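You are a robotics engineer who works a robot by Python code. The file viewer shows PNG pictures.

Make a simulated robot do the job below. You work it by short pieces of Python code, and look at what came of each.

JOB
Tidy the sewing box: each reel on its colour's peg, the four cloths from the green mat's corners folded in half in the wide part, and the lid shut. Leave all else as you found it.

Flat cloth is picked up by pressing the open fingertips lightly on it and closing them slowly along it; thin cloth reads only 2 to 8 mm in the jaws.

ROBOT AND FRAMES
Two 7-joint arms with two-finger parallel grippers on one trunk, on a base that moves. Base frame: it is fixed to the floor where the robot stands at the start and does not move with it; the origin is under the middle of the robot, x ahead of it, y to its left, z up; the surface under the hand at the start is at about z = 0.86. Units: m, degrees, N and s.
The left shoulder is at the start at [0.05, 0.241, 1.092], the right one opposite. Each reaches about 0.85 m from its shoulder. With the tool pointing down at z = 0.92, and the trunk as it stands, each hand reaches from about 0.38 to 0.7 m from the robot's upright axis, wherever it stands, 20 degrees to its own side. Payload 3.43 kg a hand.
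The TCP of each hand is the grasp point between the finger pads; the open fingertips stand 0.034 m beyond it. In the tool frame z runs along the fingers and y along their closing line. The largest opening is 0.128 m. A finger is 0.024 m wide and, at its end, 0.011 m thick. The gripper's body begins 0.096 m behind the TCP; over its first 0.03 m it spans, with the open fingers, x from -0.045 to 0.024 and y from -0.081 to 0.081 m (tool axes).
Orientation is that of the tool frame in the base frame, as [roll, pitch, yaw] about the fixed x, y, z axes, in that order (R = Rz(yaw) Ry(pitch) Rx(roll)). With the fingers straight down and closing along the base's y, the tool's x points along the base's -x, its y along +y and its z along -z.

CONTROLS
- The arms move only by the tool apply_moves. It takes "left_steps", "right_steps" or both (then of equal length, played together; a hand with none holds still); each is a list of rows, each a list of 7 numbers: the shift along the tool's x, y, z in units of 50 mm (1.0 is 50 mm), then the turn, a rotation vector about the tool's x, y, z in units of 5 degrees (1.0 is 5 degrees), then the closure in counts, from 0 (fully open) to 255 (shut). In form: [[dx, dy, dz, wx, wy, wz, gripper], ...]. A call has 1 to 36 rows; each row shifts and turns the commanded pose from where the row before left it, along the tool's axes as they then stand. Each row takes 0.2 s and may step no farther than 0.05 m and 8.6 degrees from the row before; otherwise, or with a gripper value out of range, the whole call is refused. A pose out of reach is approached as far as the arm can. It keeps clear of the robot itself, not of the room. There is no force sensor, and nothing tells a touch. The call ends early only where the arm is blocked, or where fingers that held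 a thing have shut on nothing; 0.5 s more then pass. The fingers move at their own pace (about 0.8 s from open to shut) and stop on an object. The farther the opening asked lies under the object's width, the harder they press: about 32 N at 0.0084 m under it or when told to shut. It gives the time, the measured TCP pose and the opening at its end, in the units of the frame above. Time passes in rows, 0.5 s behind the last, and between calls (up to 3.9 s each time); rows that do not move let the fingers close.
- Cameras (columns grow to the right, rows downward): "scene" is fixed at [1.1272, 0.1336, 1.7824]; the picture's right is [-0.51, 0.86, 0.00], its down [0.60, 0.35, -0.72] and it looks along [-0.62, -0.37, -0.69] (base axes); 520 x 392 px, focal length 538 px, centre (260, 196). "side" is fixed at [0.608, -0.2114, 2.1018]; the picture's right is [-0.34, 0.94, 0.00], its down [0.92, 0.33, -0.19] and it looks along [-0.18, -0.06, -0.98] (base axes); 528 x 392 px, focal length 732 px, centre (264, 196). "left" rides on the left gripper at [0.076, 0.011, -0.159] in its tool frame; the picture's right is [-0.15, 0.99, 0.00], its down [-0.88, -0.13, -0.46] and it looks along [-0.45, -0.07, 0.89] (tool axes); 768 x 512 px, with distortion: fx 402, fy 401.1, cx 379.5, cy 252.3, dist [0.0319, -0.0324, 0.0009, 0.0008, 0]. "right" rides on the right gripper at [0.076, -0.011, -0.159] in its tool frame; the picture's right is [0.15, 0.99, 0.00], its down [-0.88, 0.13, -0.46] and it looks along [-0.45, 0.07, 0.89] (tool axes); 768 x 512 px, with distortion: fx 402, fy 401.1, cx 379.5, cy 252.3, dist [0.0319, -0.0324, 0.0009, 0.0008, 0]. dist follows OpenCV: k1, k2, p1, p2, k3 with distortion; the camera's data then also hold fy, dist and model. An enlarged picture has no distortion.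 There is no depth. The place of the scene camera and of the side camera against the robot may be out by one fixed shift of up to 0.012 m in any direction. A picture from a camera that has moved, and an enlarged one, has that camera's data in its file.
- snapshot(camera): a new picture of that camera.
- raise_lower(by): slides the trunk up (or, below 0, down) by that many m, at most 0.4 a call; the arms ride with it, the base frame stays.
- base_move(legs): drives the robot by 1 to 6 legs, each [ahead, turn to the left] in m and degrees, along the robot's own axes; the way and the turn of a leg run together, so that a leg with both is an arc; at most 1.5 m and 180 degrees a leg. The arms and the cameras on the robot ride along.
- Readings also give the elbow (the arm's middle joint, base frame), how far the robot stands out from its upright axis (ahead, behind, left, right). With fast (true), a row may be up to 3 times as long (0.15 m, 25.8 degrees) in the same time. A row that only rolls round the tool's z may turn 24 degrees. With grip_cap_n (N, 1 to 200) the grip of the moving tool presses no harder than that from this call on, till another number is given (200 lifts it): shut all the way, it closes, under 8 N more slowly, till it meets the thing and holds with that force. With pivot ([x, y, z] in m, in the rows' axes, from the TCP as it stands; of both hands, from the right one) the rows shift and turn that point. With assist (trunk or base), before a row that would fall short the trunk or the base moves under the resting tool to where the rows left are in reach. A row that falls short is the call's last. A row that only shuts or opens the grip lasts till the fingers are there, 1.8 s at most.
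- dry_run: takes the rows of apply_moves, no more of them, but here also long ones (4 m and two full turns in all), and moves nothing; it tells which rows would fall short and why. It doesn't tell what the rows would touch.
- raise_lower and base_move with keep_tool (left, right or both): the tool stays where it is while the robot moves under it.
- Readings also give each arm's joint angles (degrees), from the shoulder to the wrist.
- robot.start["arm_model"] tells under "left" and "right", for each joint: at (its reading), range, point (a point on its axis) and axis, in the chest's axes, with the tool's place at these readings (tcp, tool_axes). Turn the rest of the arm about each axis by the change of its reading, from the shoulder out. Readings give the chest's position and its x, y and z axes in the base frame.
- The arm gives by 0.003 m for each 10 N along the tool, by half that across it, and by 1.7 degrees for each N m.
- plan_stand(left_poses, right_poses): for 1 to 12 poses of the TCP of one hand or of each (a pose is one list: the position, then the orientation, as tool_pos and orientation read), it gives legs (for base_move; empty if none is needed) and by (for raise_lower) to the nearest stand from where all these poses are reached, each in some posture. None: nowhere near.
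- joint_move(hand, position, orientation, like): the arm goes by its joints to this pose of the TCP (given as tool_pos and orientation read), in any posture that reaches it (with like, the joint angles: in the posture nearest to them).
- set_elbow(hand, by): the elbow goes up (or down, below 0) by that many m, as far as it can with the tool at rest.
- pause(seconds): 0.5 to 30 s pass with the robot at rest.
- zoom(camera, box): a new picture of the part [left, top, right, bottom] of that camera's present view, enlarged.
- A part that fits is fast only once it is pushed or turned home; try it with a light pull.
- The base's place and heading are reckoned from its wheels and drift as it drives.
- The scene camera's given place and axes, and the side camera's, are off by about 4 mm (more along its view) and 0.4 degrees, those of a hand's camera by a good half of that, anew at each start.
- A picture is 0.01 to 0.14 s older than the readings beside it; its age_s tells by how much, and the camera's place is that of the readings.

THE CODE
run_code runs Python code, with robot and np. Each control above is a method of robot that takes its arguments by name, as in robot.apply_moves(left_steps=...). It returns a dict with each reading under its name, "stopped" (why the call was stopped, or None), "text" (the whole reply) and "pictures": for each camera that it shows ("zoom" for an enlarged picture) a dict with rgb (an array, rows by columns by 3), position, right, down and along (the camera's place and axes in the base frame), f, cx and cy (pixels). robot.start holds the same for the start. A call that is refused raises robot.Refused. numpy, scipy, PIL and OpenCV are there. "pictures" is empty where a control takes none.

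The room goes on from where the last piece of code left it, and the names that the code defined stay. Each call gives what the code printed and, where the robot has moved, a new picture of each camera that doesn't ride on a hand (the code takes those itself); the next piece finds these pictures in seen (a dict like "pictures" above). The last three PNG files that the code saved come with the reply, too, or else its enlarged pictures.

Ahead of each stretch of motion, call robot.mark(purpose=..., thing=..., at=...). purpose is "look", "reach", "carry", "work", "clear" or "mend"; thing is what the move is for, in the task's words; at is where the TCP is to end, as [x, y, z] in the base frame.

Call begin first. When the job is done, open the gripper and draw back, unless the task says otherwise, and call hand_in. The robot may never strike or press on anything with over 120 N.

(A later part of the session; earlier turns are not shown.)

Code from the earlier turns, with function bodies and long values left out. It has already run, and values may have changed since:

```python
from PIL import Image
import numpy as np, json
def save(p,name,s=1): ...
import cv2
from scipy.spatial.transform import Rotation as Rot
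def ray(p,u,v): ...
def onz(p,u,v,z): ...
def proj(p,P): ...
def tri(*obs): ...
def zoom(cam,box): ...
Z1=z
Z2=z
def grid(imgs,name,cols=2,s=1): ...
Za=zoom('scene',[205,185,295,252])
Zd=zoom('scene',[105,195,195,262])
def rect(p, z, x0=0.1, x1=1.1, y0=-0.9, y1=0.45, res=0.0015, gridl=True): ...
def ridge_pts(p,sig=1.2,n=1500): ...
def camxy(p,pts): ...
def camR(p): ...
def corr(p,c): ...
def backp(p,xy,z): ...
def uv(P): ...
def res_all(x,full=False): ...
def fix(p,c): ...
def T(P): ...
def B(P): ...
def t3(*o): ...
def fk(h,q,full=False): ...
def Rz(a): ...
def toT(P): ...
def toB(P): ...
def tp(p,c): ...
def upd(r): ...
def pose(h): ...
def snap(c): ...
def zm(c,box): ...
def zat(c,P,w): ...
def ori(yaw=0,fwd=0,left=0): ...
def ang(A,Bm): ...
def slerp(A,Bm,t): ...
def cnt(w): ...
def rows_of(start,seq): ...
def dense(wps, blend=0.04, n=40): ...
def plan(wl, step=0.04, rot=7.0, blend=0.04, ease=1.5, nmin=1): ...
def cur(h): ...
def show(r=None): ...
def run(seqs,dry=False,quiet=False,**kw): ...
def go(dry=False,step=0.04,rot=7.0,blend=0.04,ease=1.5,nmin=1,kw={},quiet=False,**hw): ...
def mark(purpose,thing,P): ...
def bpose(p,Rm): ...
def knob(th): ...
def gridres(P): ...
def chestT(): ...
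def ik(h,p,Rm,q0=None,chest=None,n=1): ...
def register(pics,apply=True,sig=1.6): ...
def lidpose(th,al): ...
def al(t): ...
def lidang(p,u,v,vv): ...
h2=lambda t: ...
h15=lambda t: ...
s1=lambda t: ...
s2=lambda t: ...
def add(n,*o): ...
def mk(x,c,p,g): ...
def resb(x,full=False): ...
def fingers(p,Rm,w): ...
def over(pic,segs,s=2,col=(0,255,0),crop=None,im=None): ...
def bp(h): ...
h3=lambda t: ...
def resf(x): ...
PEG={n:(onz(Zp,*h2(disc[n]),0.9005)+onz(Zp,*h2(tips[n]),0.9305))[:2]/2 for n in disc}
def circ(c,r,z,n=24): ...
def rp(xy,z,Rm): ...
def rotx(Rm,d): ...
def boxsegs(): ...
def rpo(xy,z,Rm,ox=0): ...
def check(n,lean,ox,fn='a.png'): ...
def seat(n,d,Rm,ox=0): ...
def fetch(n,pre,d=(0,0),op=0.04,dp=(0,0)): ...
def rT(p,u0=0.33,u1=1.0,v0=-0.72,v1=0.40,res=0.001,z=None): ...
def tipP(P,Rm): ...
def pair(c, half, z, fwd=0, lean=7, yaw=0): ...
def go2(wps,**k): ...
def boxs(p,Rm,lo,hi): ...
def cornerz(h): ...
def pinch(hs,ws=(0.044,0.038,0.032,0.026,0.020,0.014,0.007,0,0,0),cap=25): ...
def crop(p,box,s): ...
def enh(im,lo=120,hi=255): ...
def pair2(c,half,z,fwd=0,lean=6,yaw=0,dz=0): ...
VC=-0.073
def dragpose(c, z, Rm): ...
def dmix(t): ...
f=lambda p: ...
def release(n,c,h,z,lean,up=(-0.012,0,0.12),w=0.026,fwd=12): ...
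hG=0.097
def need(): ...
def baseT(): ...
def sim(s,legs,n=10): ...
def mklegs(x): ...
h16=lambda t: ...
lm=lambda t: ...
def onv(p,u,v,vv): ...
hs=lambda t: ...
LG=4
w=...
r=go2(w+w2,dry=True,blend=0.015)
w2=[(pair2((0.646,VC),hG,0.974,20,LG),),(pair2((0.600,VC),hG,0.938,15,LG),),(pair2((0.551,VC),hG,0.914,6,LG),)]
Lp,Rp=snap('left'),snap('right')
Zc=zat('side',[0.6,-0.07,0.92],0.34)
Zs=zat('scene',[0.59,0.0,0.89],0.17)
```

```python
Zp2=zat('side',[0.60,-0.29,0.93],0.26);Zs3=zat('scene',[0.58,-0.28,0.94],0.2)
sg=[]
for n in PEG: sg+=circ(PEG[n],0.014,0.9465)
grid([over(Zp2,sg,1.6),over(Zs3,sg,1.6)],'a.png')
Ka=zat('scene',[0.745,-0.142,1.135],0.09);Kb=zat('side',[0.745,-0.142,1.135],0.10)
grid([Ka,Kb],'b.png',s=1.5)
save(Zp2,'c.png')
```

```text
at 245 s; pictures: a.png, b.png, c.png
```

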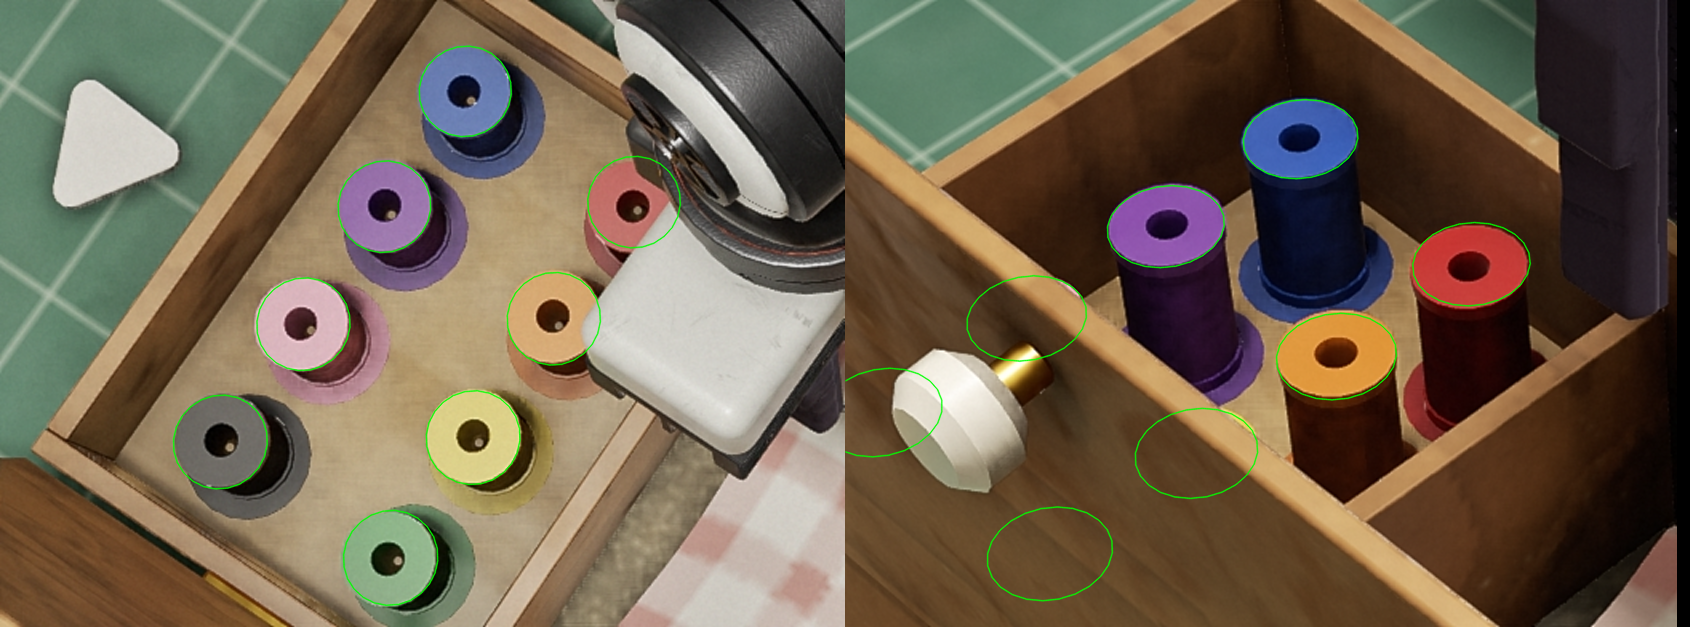

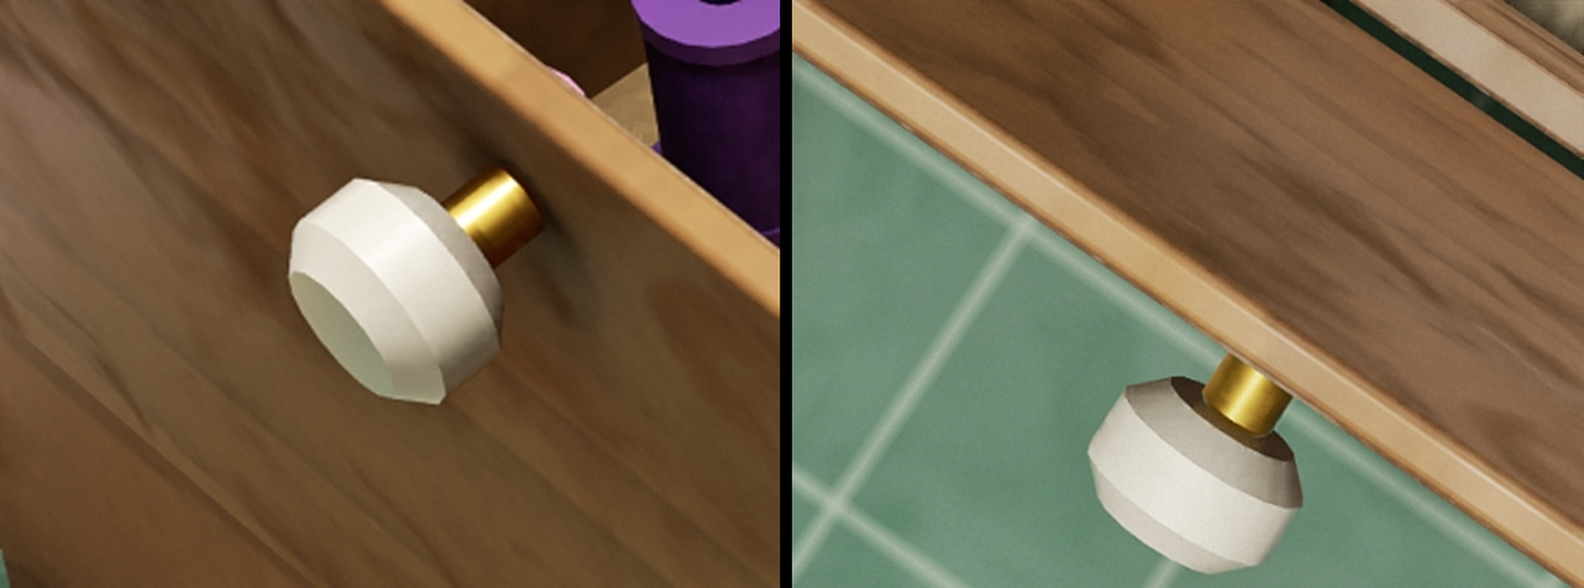

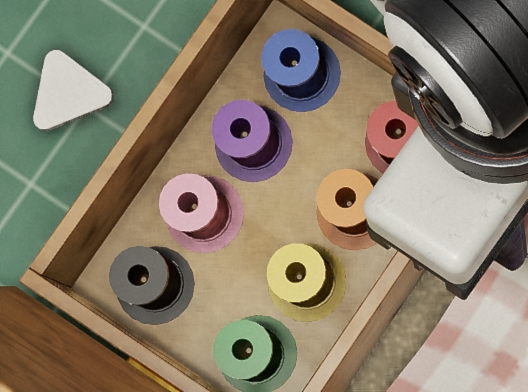

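```python
Ko,e=tri((Ka,*h15((399,288))),(Kb,*h15((1196-792,478))));print(Ko,e)
Kt,e=tri((Ka,*h15((341,333))),(Kb,*h15((1165-792,535))));print('top',Kt,e)
Kc=np.array([0.5247,-0.1419,0.9885])
zd=tp(Zd,'scene');z2=tp(Z2,'side');print('barrel',tri((zd,745-528,645-392),(z2,91,248)))
for th in(97,98,99):
    M=Rot.from_euler('y',th,degrees=True).as_matrix()[np.ix_([0,2],[0,2])]
    print(th,np.linalg.solve(np.eye(2)-M,Ko[[0,2]]-M@Kc[[0,2]]))
```

```text
[ 0.74438975 -0.14088106  1.13544818] [0.0, 0.0]
top [ 0.75243926 -0.1405004   1.13448708] [0.0004, 0.0004]
barrel (array([ 0.69983276, -0.27129854,  0.96383212]), [0.0001, 0.0001])
97 [0.69954926 0.96479156]
98 [0.69841493 0.9664874 ]
99 [0.69729768 0.96815771]
at 245 s; pictures: none, as the robot has not moved
```

```python
HINGE=np.array([0.6995,-0.1412,0.9645]);KN=Rot.from_euler('y',-97,degrees=True).apply(np.array([Ko[0],-0.1412,Ko[2]])-HINGE);print(knob(0),knob(97))
pk,Rk=lidpose(97,13);g5=cnt(0.05)
wl=[(np.array([0.56,0.0,1.12]),ori(65,10,-2),g5),(np.array([0.63,-0.11,1.22]),ori(15,17),g5),(np.array([0.738,-0.1412,1.228]),ori(0,18),g5),(pk+[-0.001,0,0.035],ori(0,15),g5)]
wr=[(np.array([0.48,-0.33,1.08]),ori(-70,4,2),cnt(0.06)),(np.array([0.40,-0.52,1.10]),ori(-35,0,0),0),(np.array([0.38,-0.56,1.10]),ori(-25,0,0),0),(np.array([0.38,-0.56,1.10]),ori(-25,0,0),0)]
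S=plan({'left':[cur('left')]+wl,'right':[cur('right')]+wr},blend=0.03)
S2={'left':S['left']+[(pk,Rk,g5)]+[(*lidpose(t,13+7*(97-t)/97),255) for t in(80,60,40,20,0)],'right':S['right']+[S['right'][-1]]*6}
r=run(S2,dry=True)
if 'short' not in r['text']:
    mark('reach','lid knob',pk)
    run(S)
    Lp=snap('left');im=over(Lp,circ(knob(97),0.004,knob(97)[2]),2);Image.fromarray(im[200:700,400:1100]).save('a.png')
    Zc=zat('scene',[0.74,-0.14,1.15],0.2);save(Zc,'b.png',1.5)
    Zf=zat('side',[0.6,-0.14,0.92],0.5);save(Zf,'c.png',2)
```

```text
[ 0.52435536 -0.1412      0.9882218 ] [ 0.74438975 -0.1412      1.13544818]
23 rows; every row is in reach
left [ 0.7401 -0.141   1.1929] z [ 0.26 -0.   -0.97] y [0. 1. 0.] w 0.0497 [115.2, 17.3, -88.6, 46.2, -86.6, 100.0, -148.8] err [-1.3  0.2  0.3] 0.2deg
right [ 0.3793 -0.5614  1.1007] z [-0. -0. -1.] y [ 0.43  0.9  -0.  ] w 0.1263 [111.8, 63.7, -75.2, 131.6, -58.4, 108.1, -82.5] err [-0.7 -1.4  0.7] 0.3deg
t 249.1 stopped None base [0.0232, -0.326, -16.4] chest z 1.1717
at 249 s; pictures: scene, side, a.png, b.png, c.png
```

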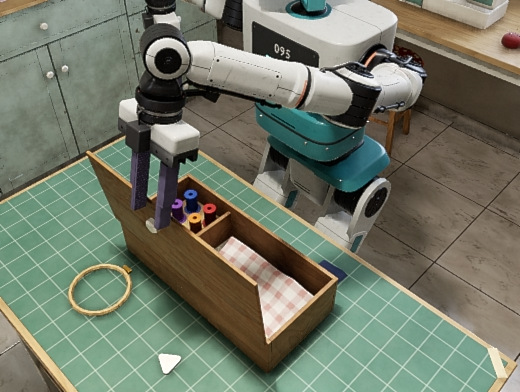

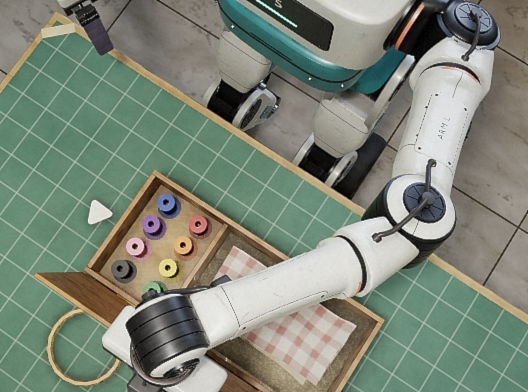

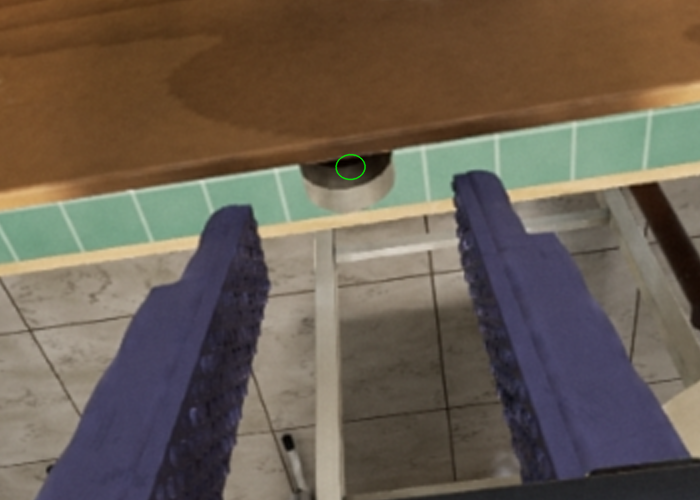

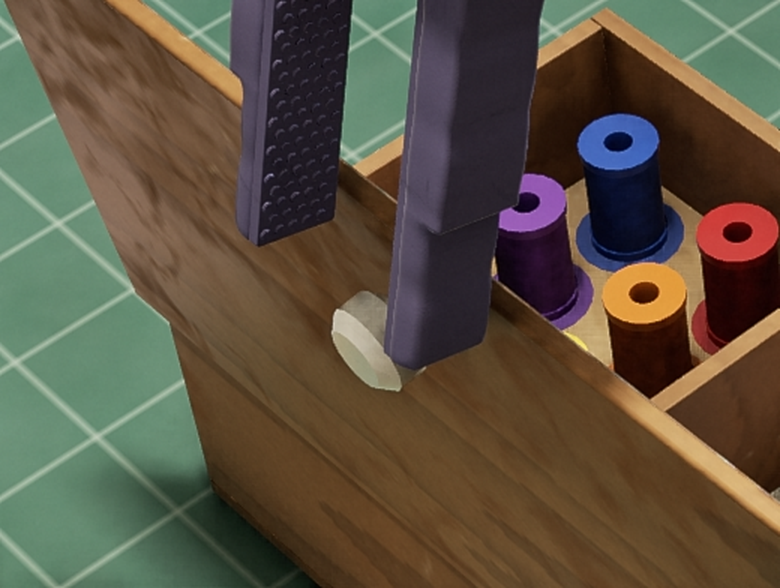

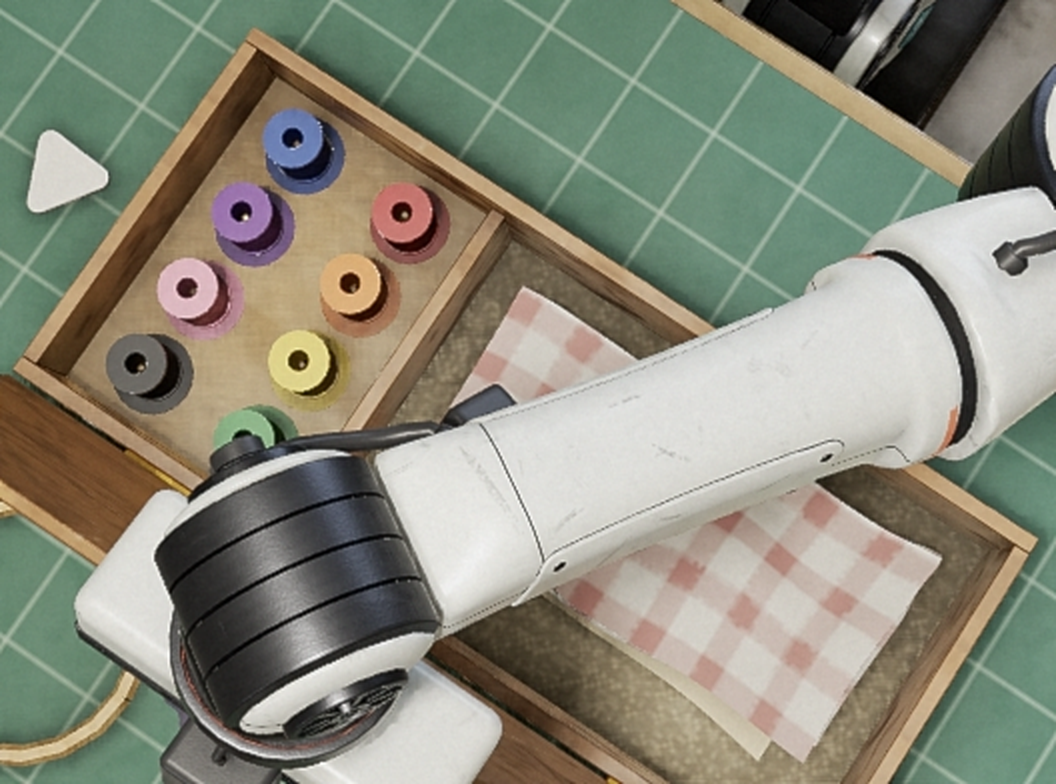

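```python
go(left=[(pk,Rk,cnt(0.044))],step=0.02,quiet=True)
r=run({'left':[(pk,Rk,255)]},grip_cap_n=18)
if 0.022<r['left_gripper_width']<0.03:
    alc=lambda t:13+7*(97-t)/97
    mark('work','lid',lidpose(0,20)[0])
    run({'left':[(*lidpose(t,alc(t)),255) for t in(95,90,82,73,63,53,43,34,26,19,13,8,4.5,2,0.7,0)]})
Lp=snap('left');Zc=zat('scene',[0.6,-0.14,0.95],0.6);grid([Lp,Zc],'a.png')
```

```text
left [ 0.7416 -0.142   1.1581] z [ 0.23  0.   -0.97] y [-0.  1. -0.] w 0.0259 [111.9, 18.6, -89.1, 48.9, -86.5, 98.4, -147.4] err [-0.7 -0.8  0.5] 0.2deg
right [ 0.3796 -0.5617  1.1006] z [-0. -0. -1.] y [ 0.43  0.9  -0.  ] w 0.1263 [111.8, 63.7, -75.2, 131.5, -58.4, 108.1, -82.4] err [-0.4 -1.7  0.6] 0.4deg
t 251.6 stopped None base [0.0232, -0.3261, -16.4] chest z 1.1717
left [ 0.5189 -0.1434  1.0115] z [ 0.35 -0.   -0.94] y [ 0.  1. -0.] w 0.0259 [105.9, 50.9, -93.6, 131.0, -96.9, 87.0, -97.9] err [-0.7 -2.2  1.6] 0.5deg
right [ 0.3797 -0.5618  1.1005] z [-0. -0. -1.] y [ 0.43  0.9  -0.  ] w 0.1263 [111.9, 63.6, -75.2, 131.5, -58.3, 108.2, -82.4] err [-0.3 -1.8  0.5] 0.4deg
t 255.1 stopped None base [0.0232, -0.3261, -16.4] chest z 1.171
at 255 s; pictures: scene, side, a.png
```

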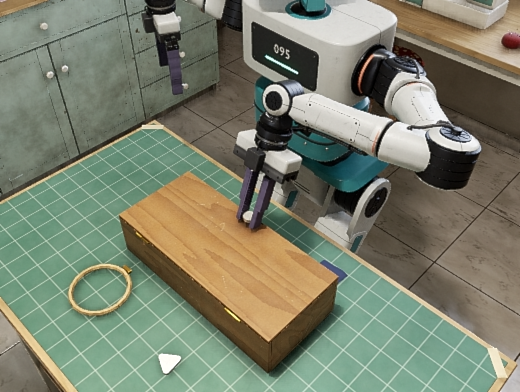

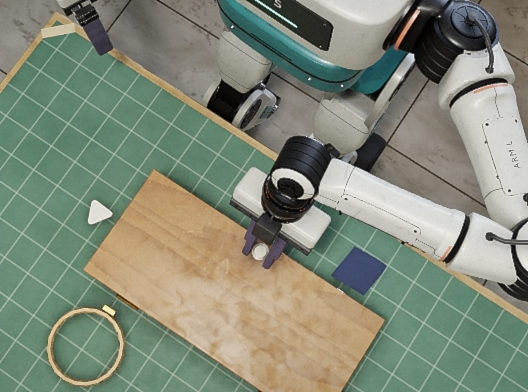

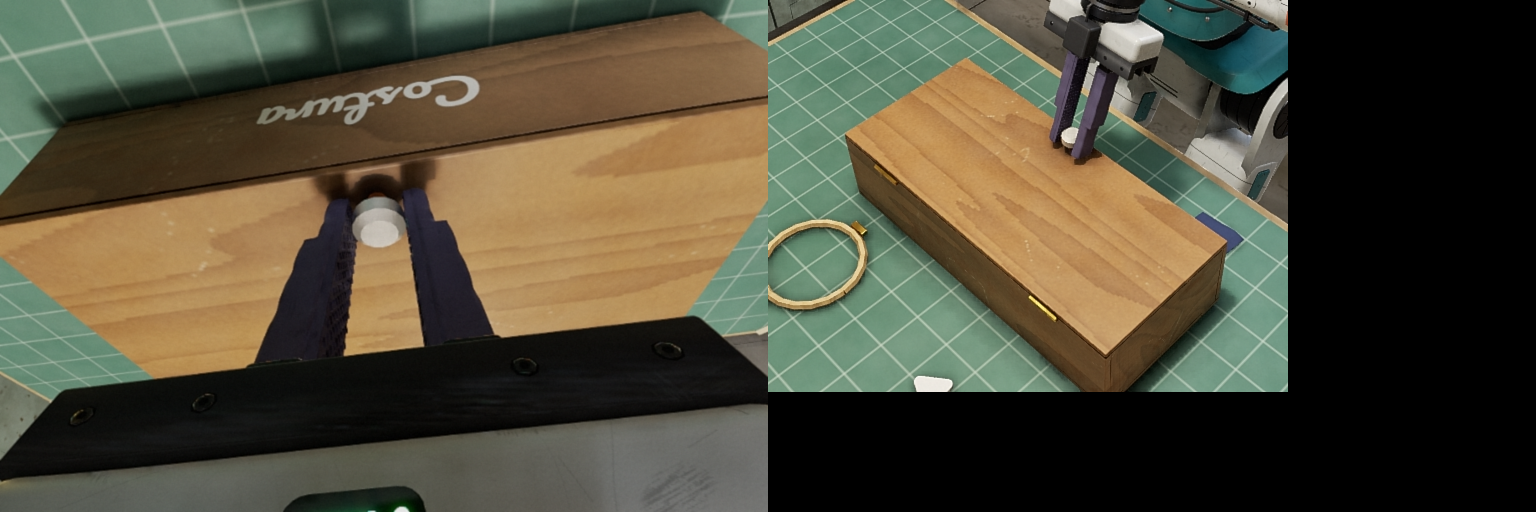

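```python
p_,R_=cur('left')[:2];end=np.array([0.42,0.0,1.12])
mark('clear','lid',end)
run({'left':[(p_,R_,cnt(0.05))]},quiet=True)
go(left=[(p_-0.06*R_[:,2],R_,cnt(0.07)),(end,ori(0,5),0)],blend=0.03)
Zn=zoom('scene',[100,150,360,390]);Zn2=zoom('side',[70,150,400,392]);Kn=zoom('scene',[205,185,295,252])
grid([Z1,Zn,Z2,Zn2,Za,Kn],'a.png')
Ec=zat('scene',[0.53,0.07,0.96],0.09);save(Ec,'b.png')
```

```text
left [ 4.1910e-01 -1.0000e-04  1.1203e+00] z [ 0.09 -0.   -1.  ] y [0. 1. 0.] w 0.1281 [119.1, 76.4, -79.8, 127.3, -63.7, 112.5, -121.4] err [-0.9 -0.1  0.3] 0.2deg
right [ 0.3795 -0.5614  1.1007] z [-0. -0. -1.] y [ 0.43  0.9  -0.  ] w 0.1263 [111.9, 63.6, -75.2, 131.5, -58.4, 108.2, -82.4] err [-0.5 -1.4  0.7] 0.4deg
t 257.9 stopped None base [0.0232, -0.3261, -16.4] chest z 1.1711
at 258 s; pictures: scene, side, a.png, b.png
```

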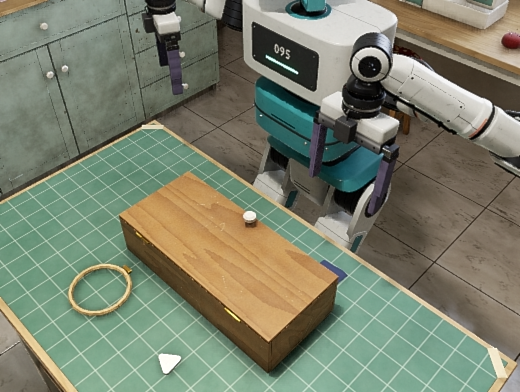

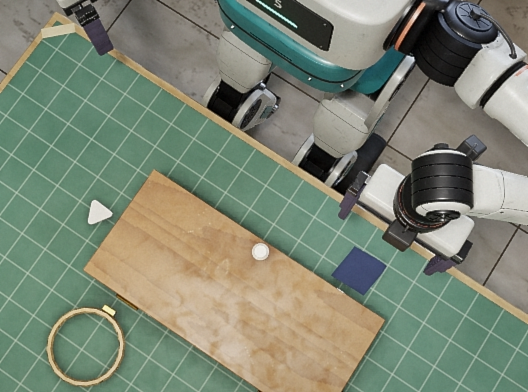

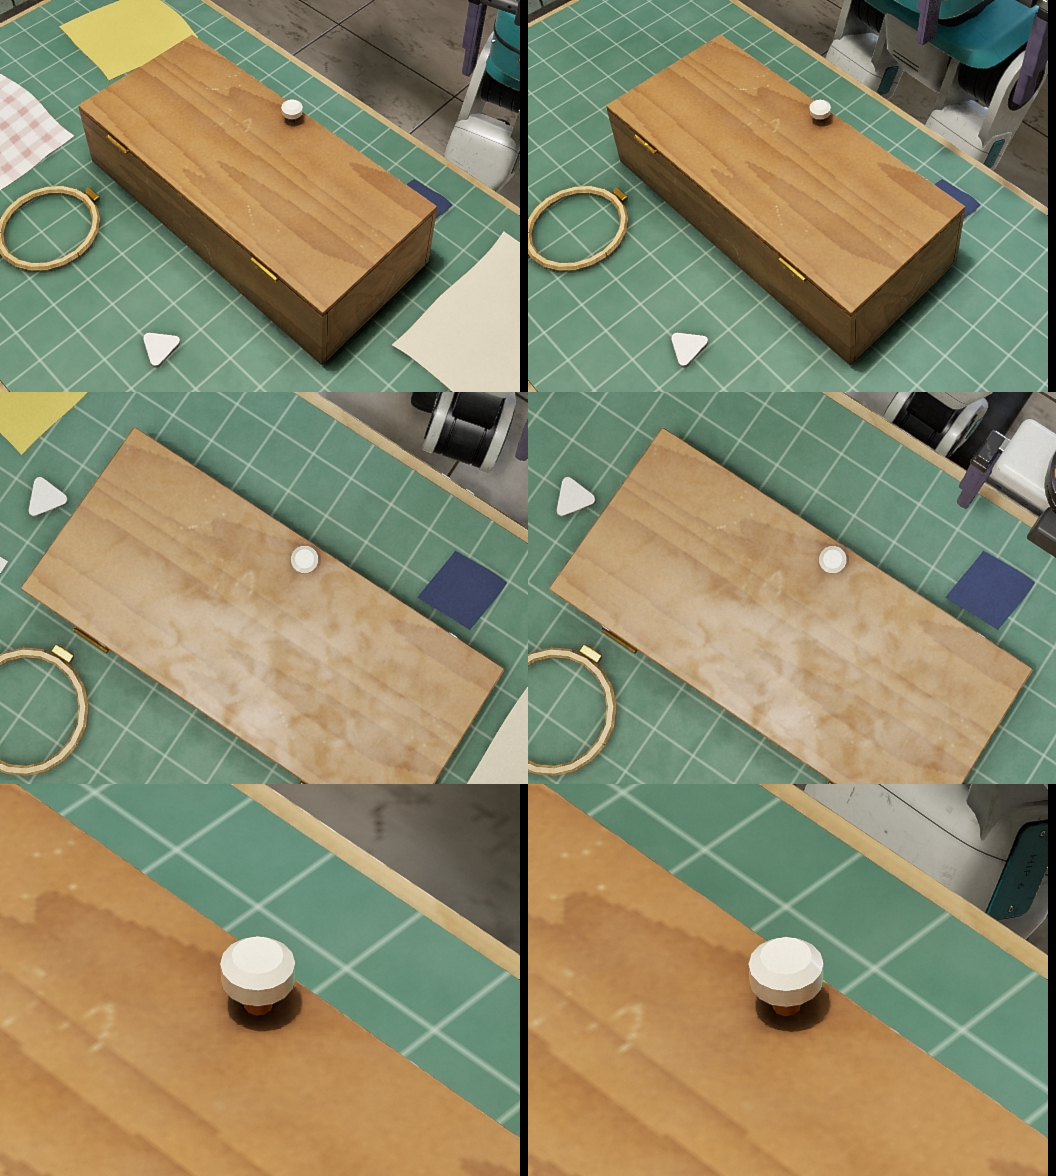

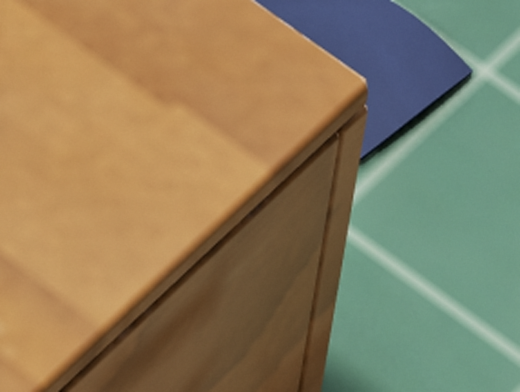

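Request:
hand_in()

```text
Handed in.
```

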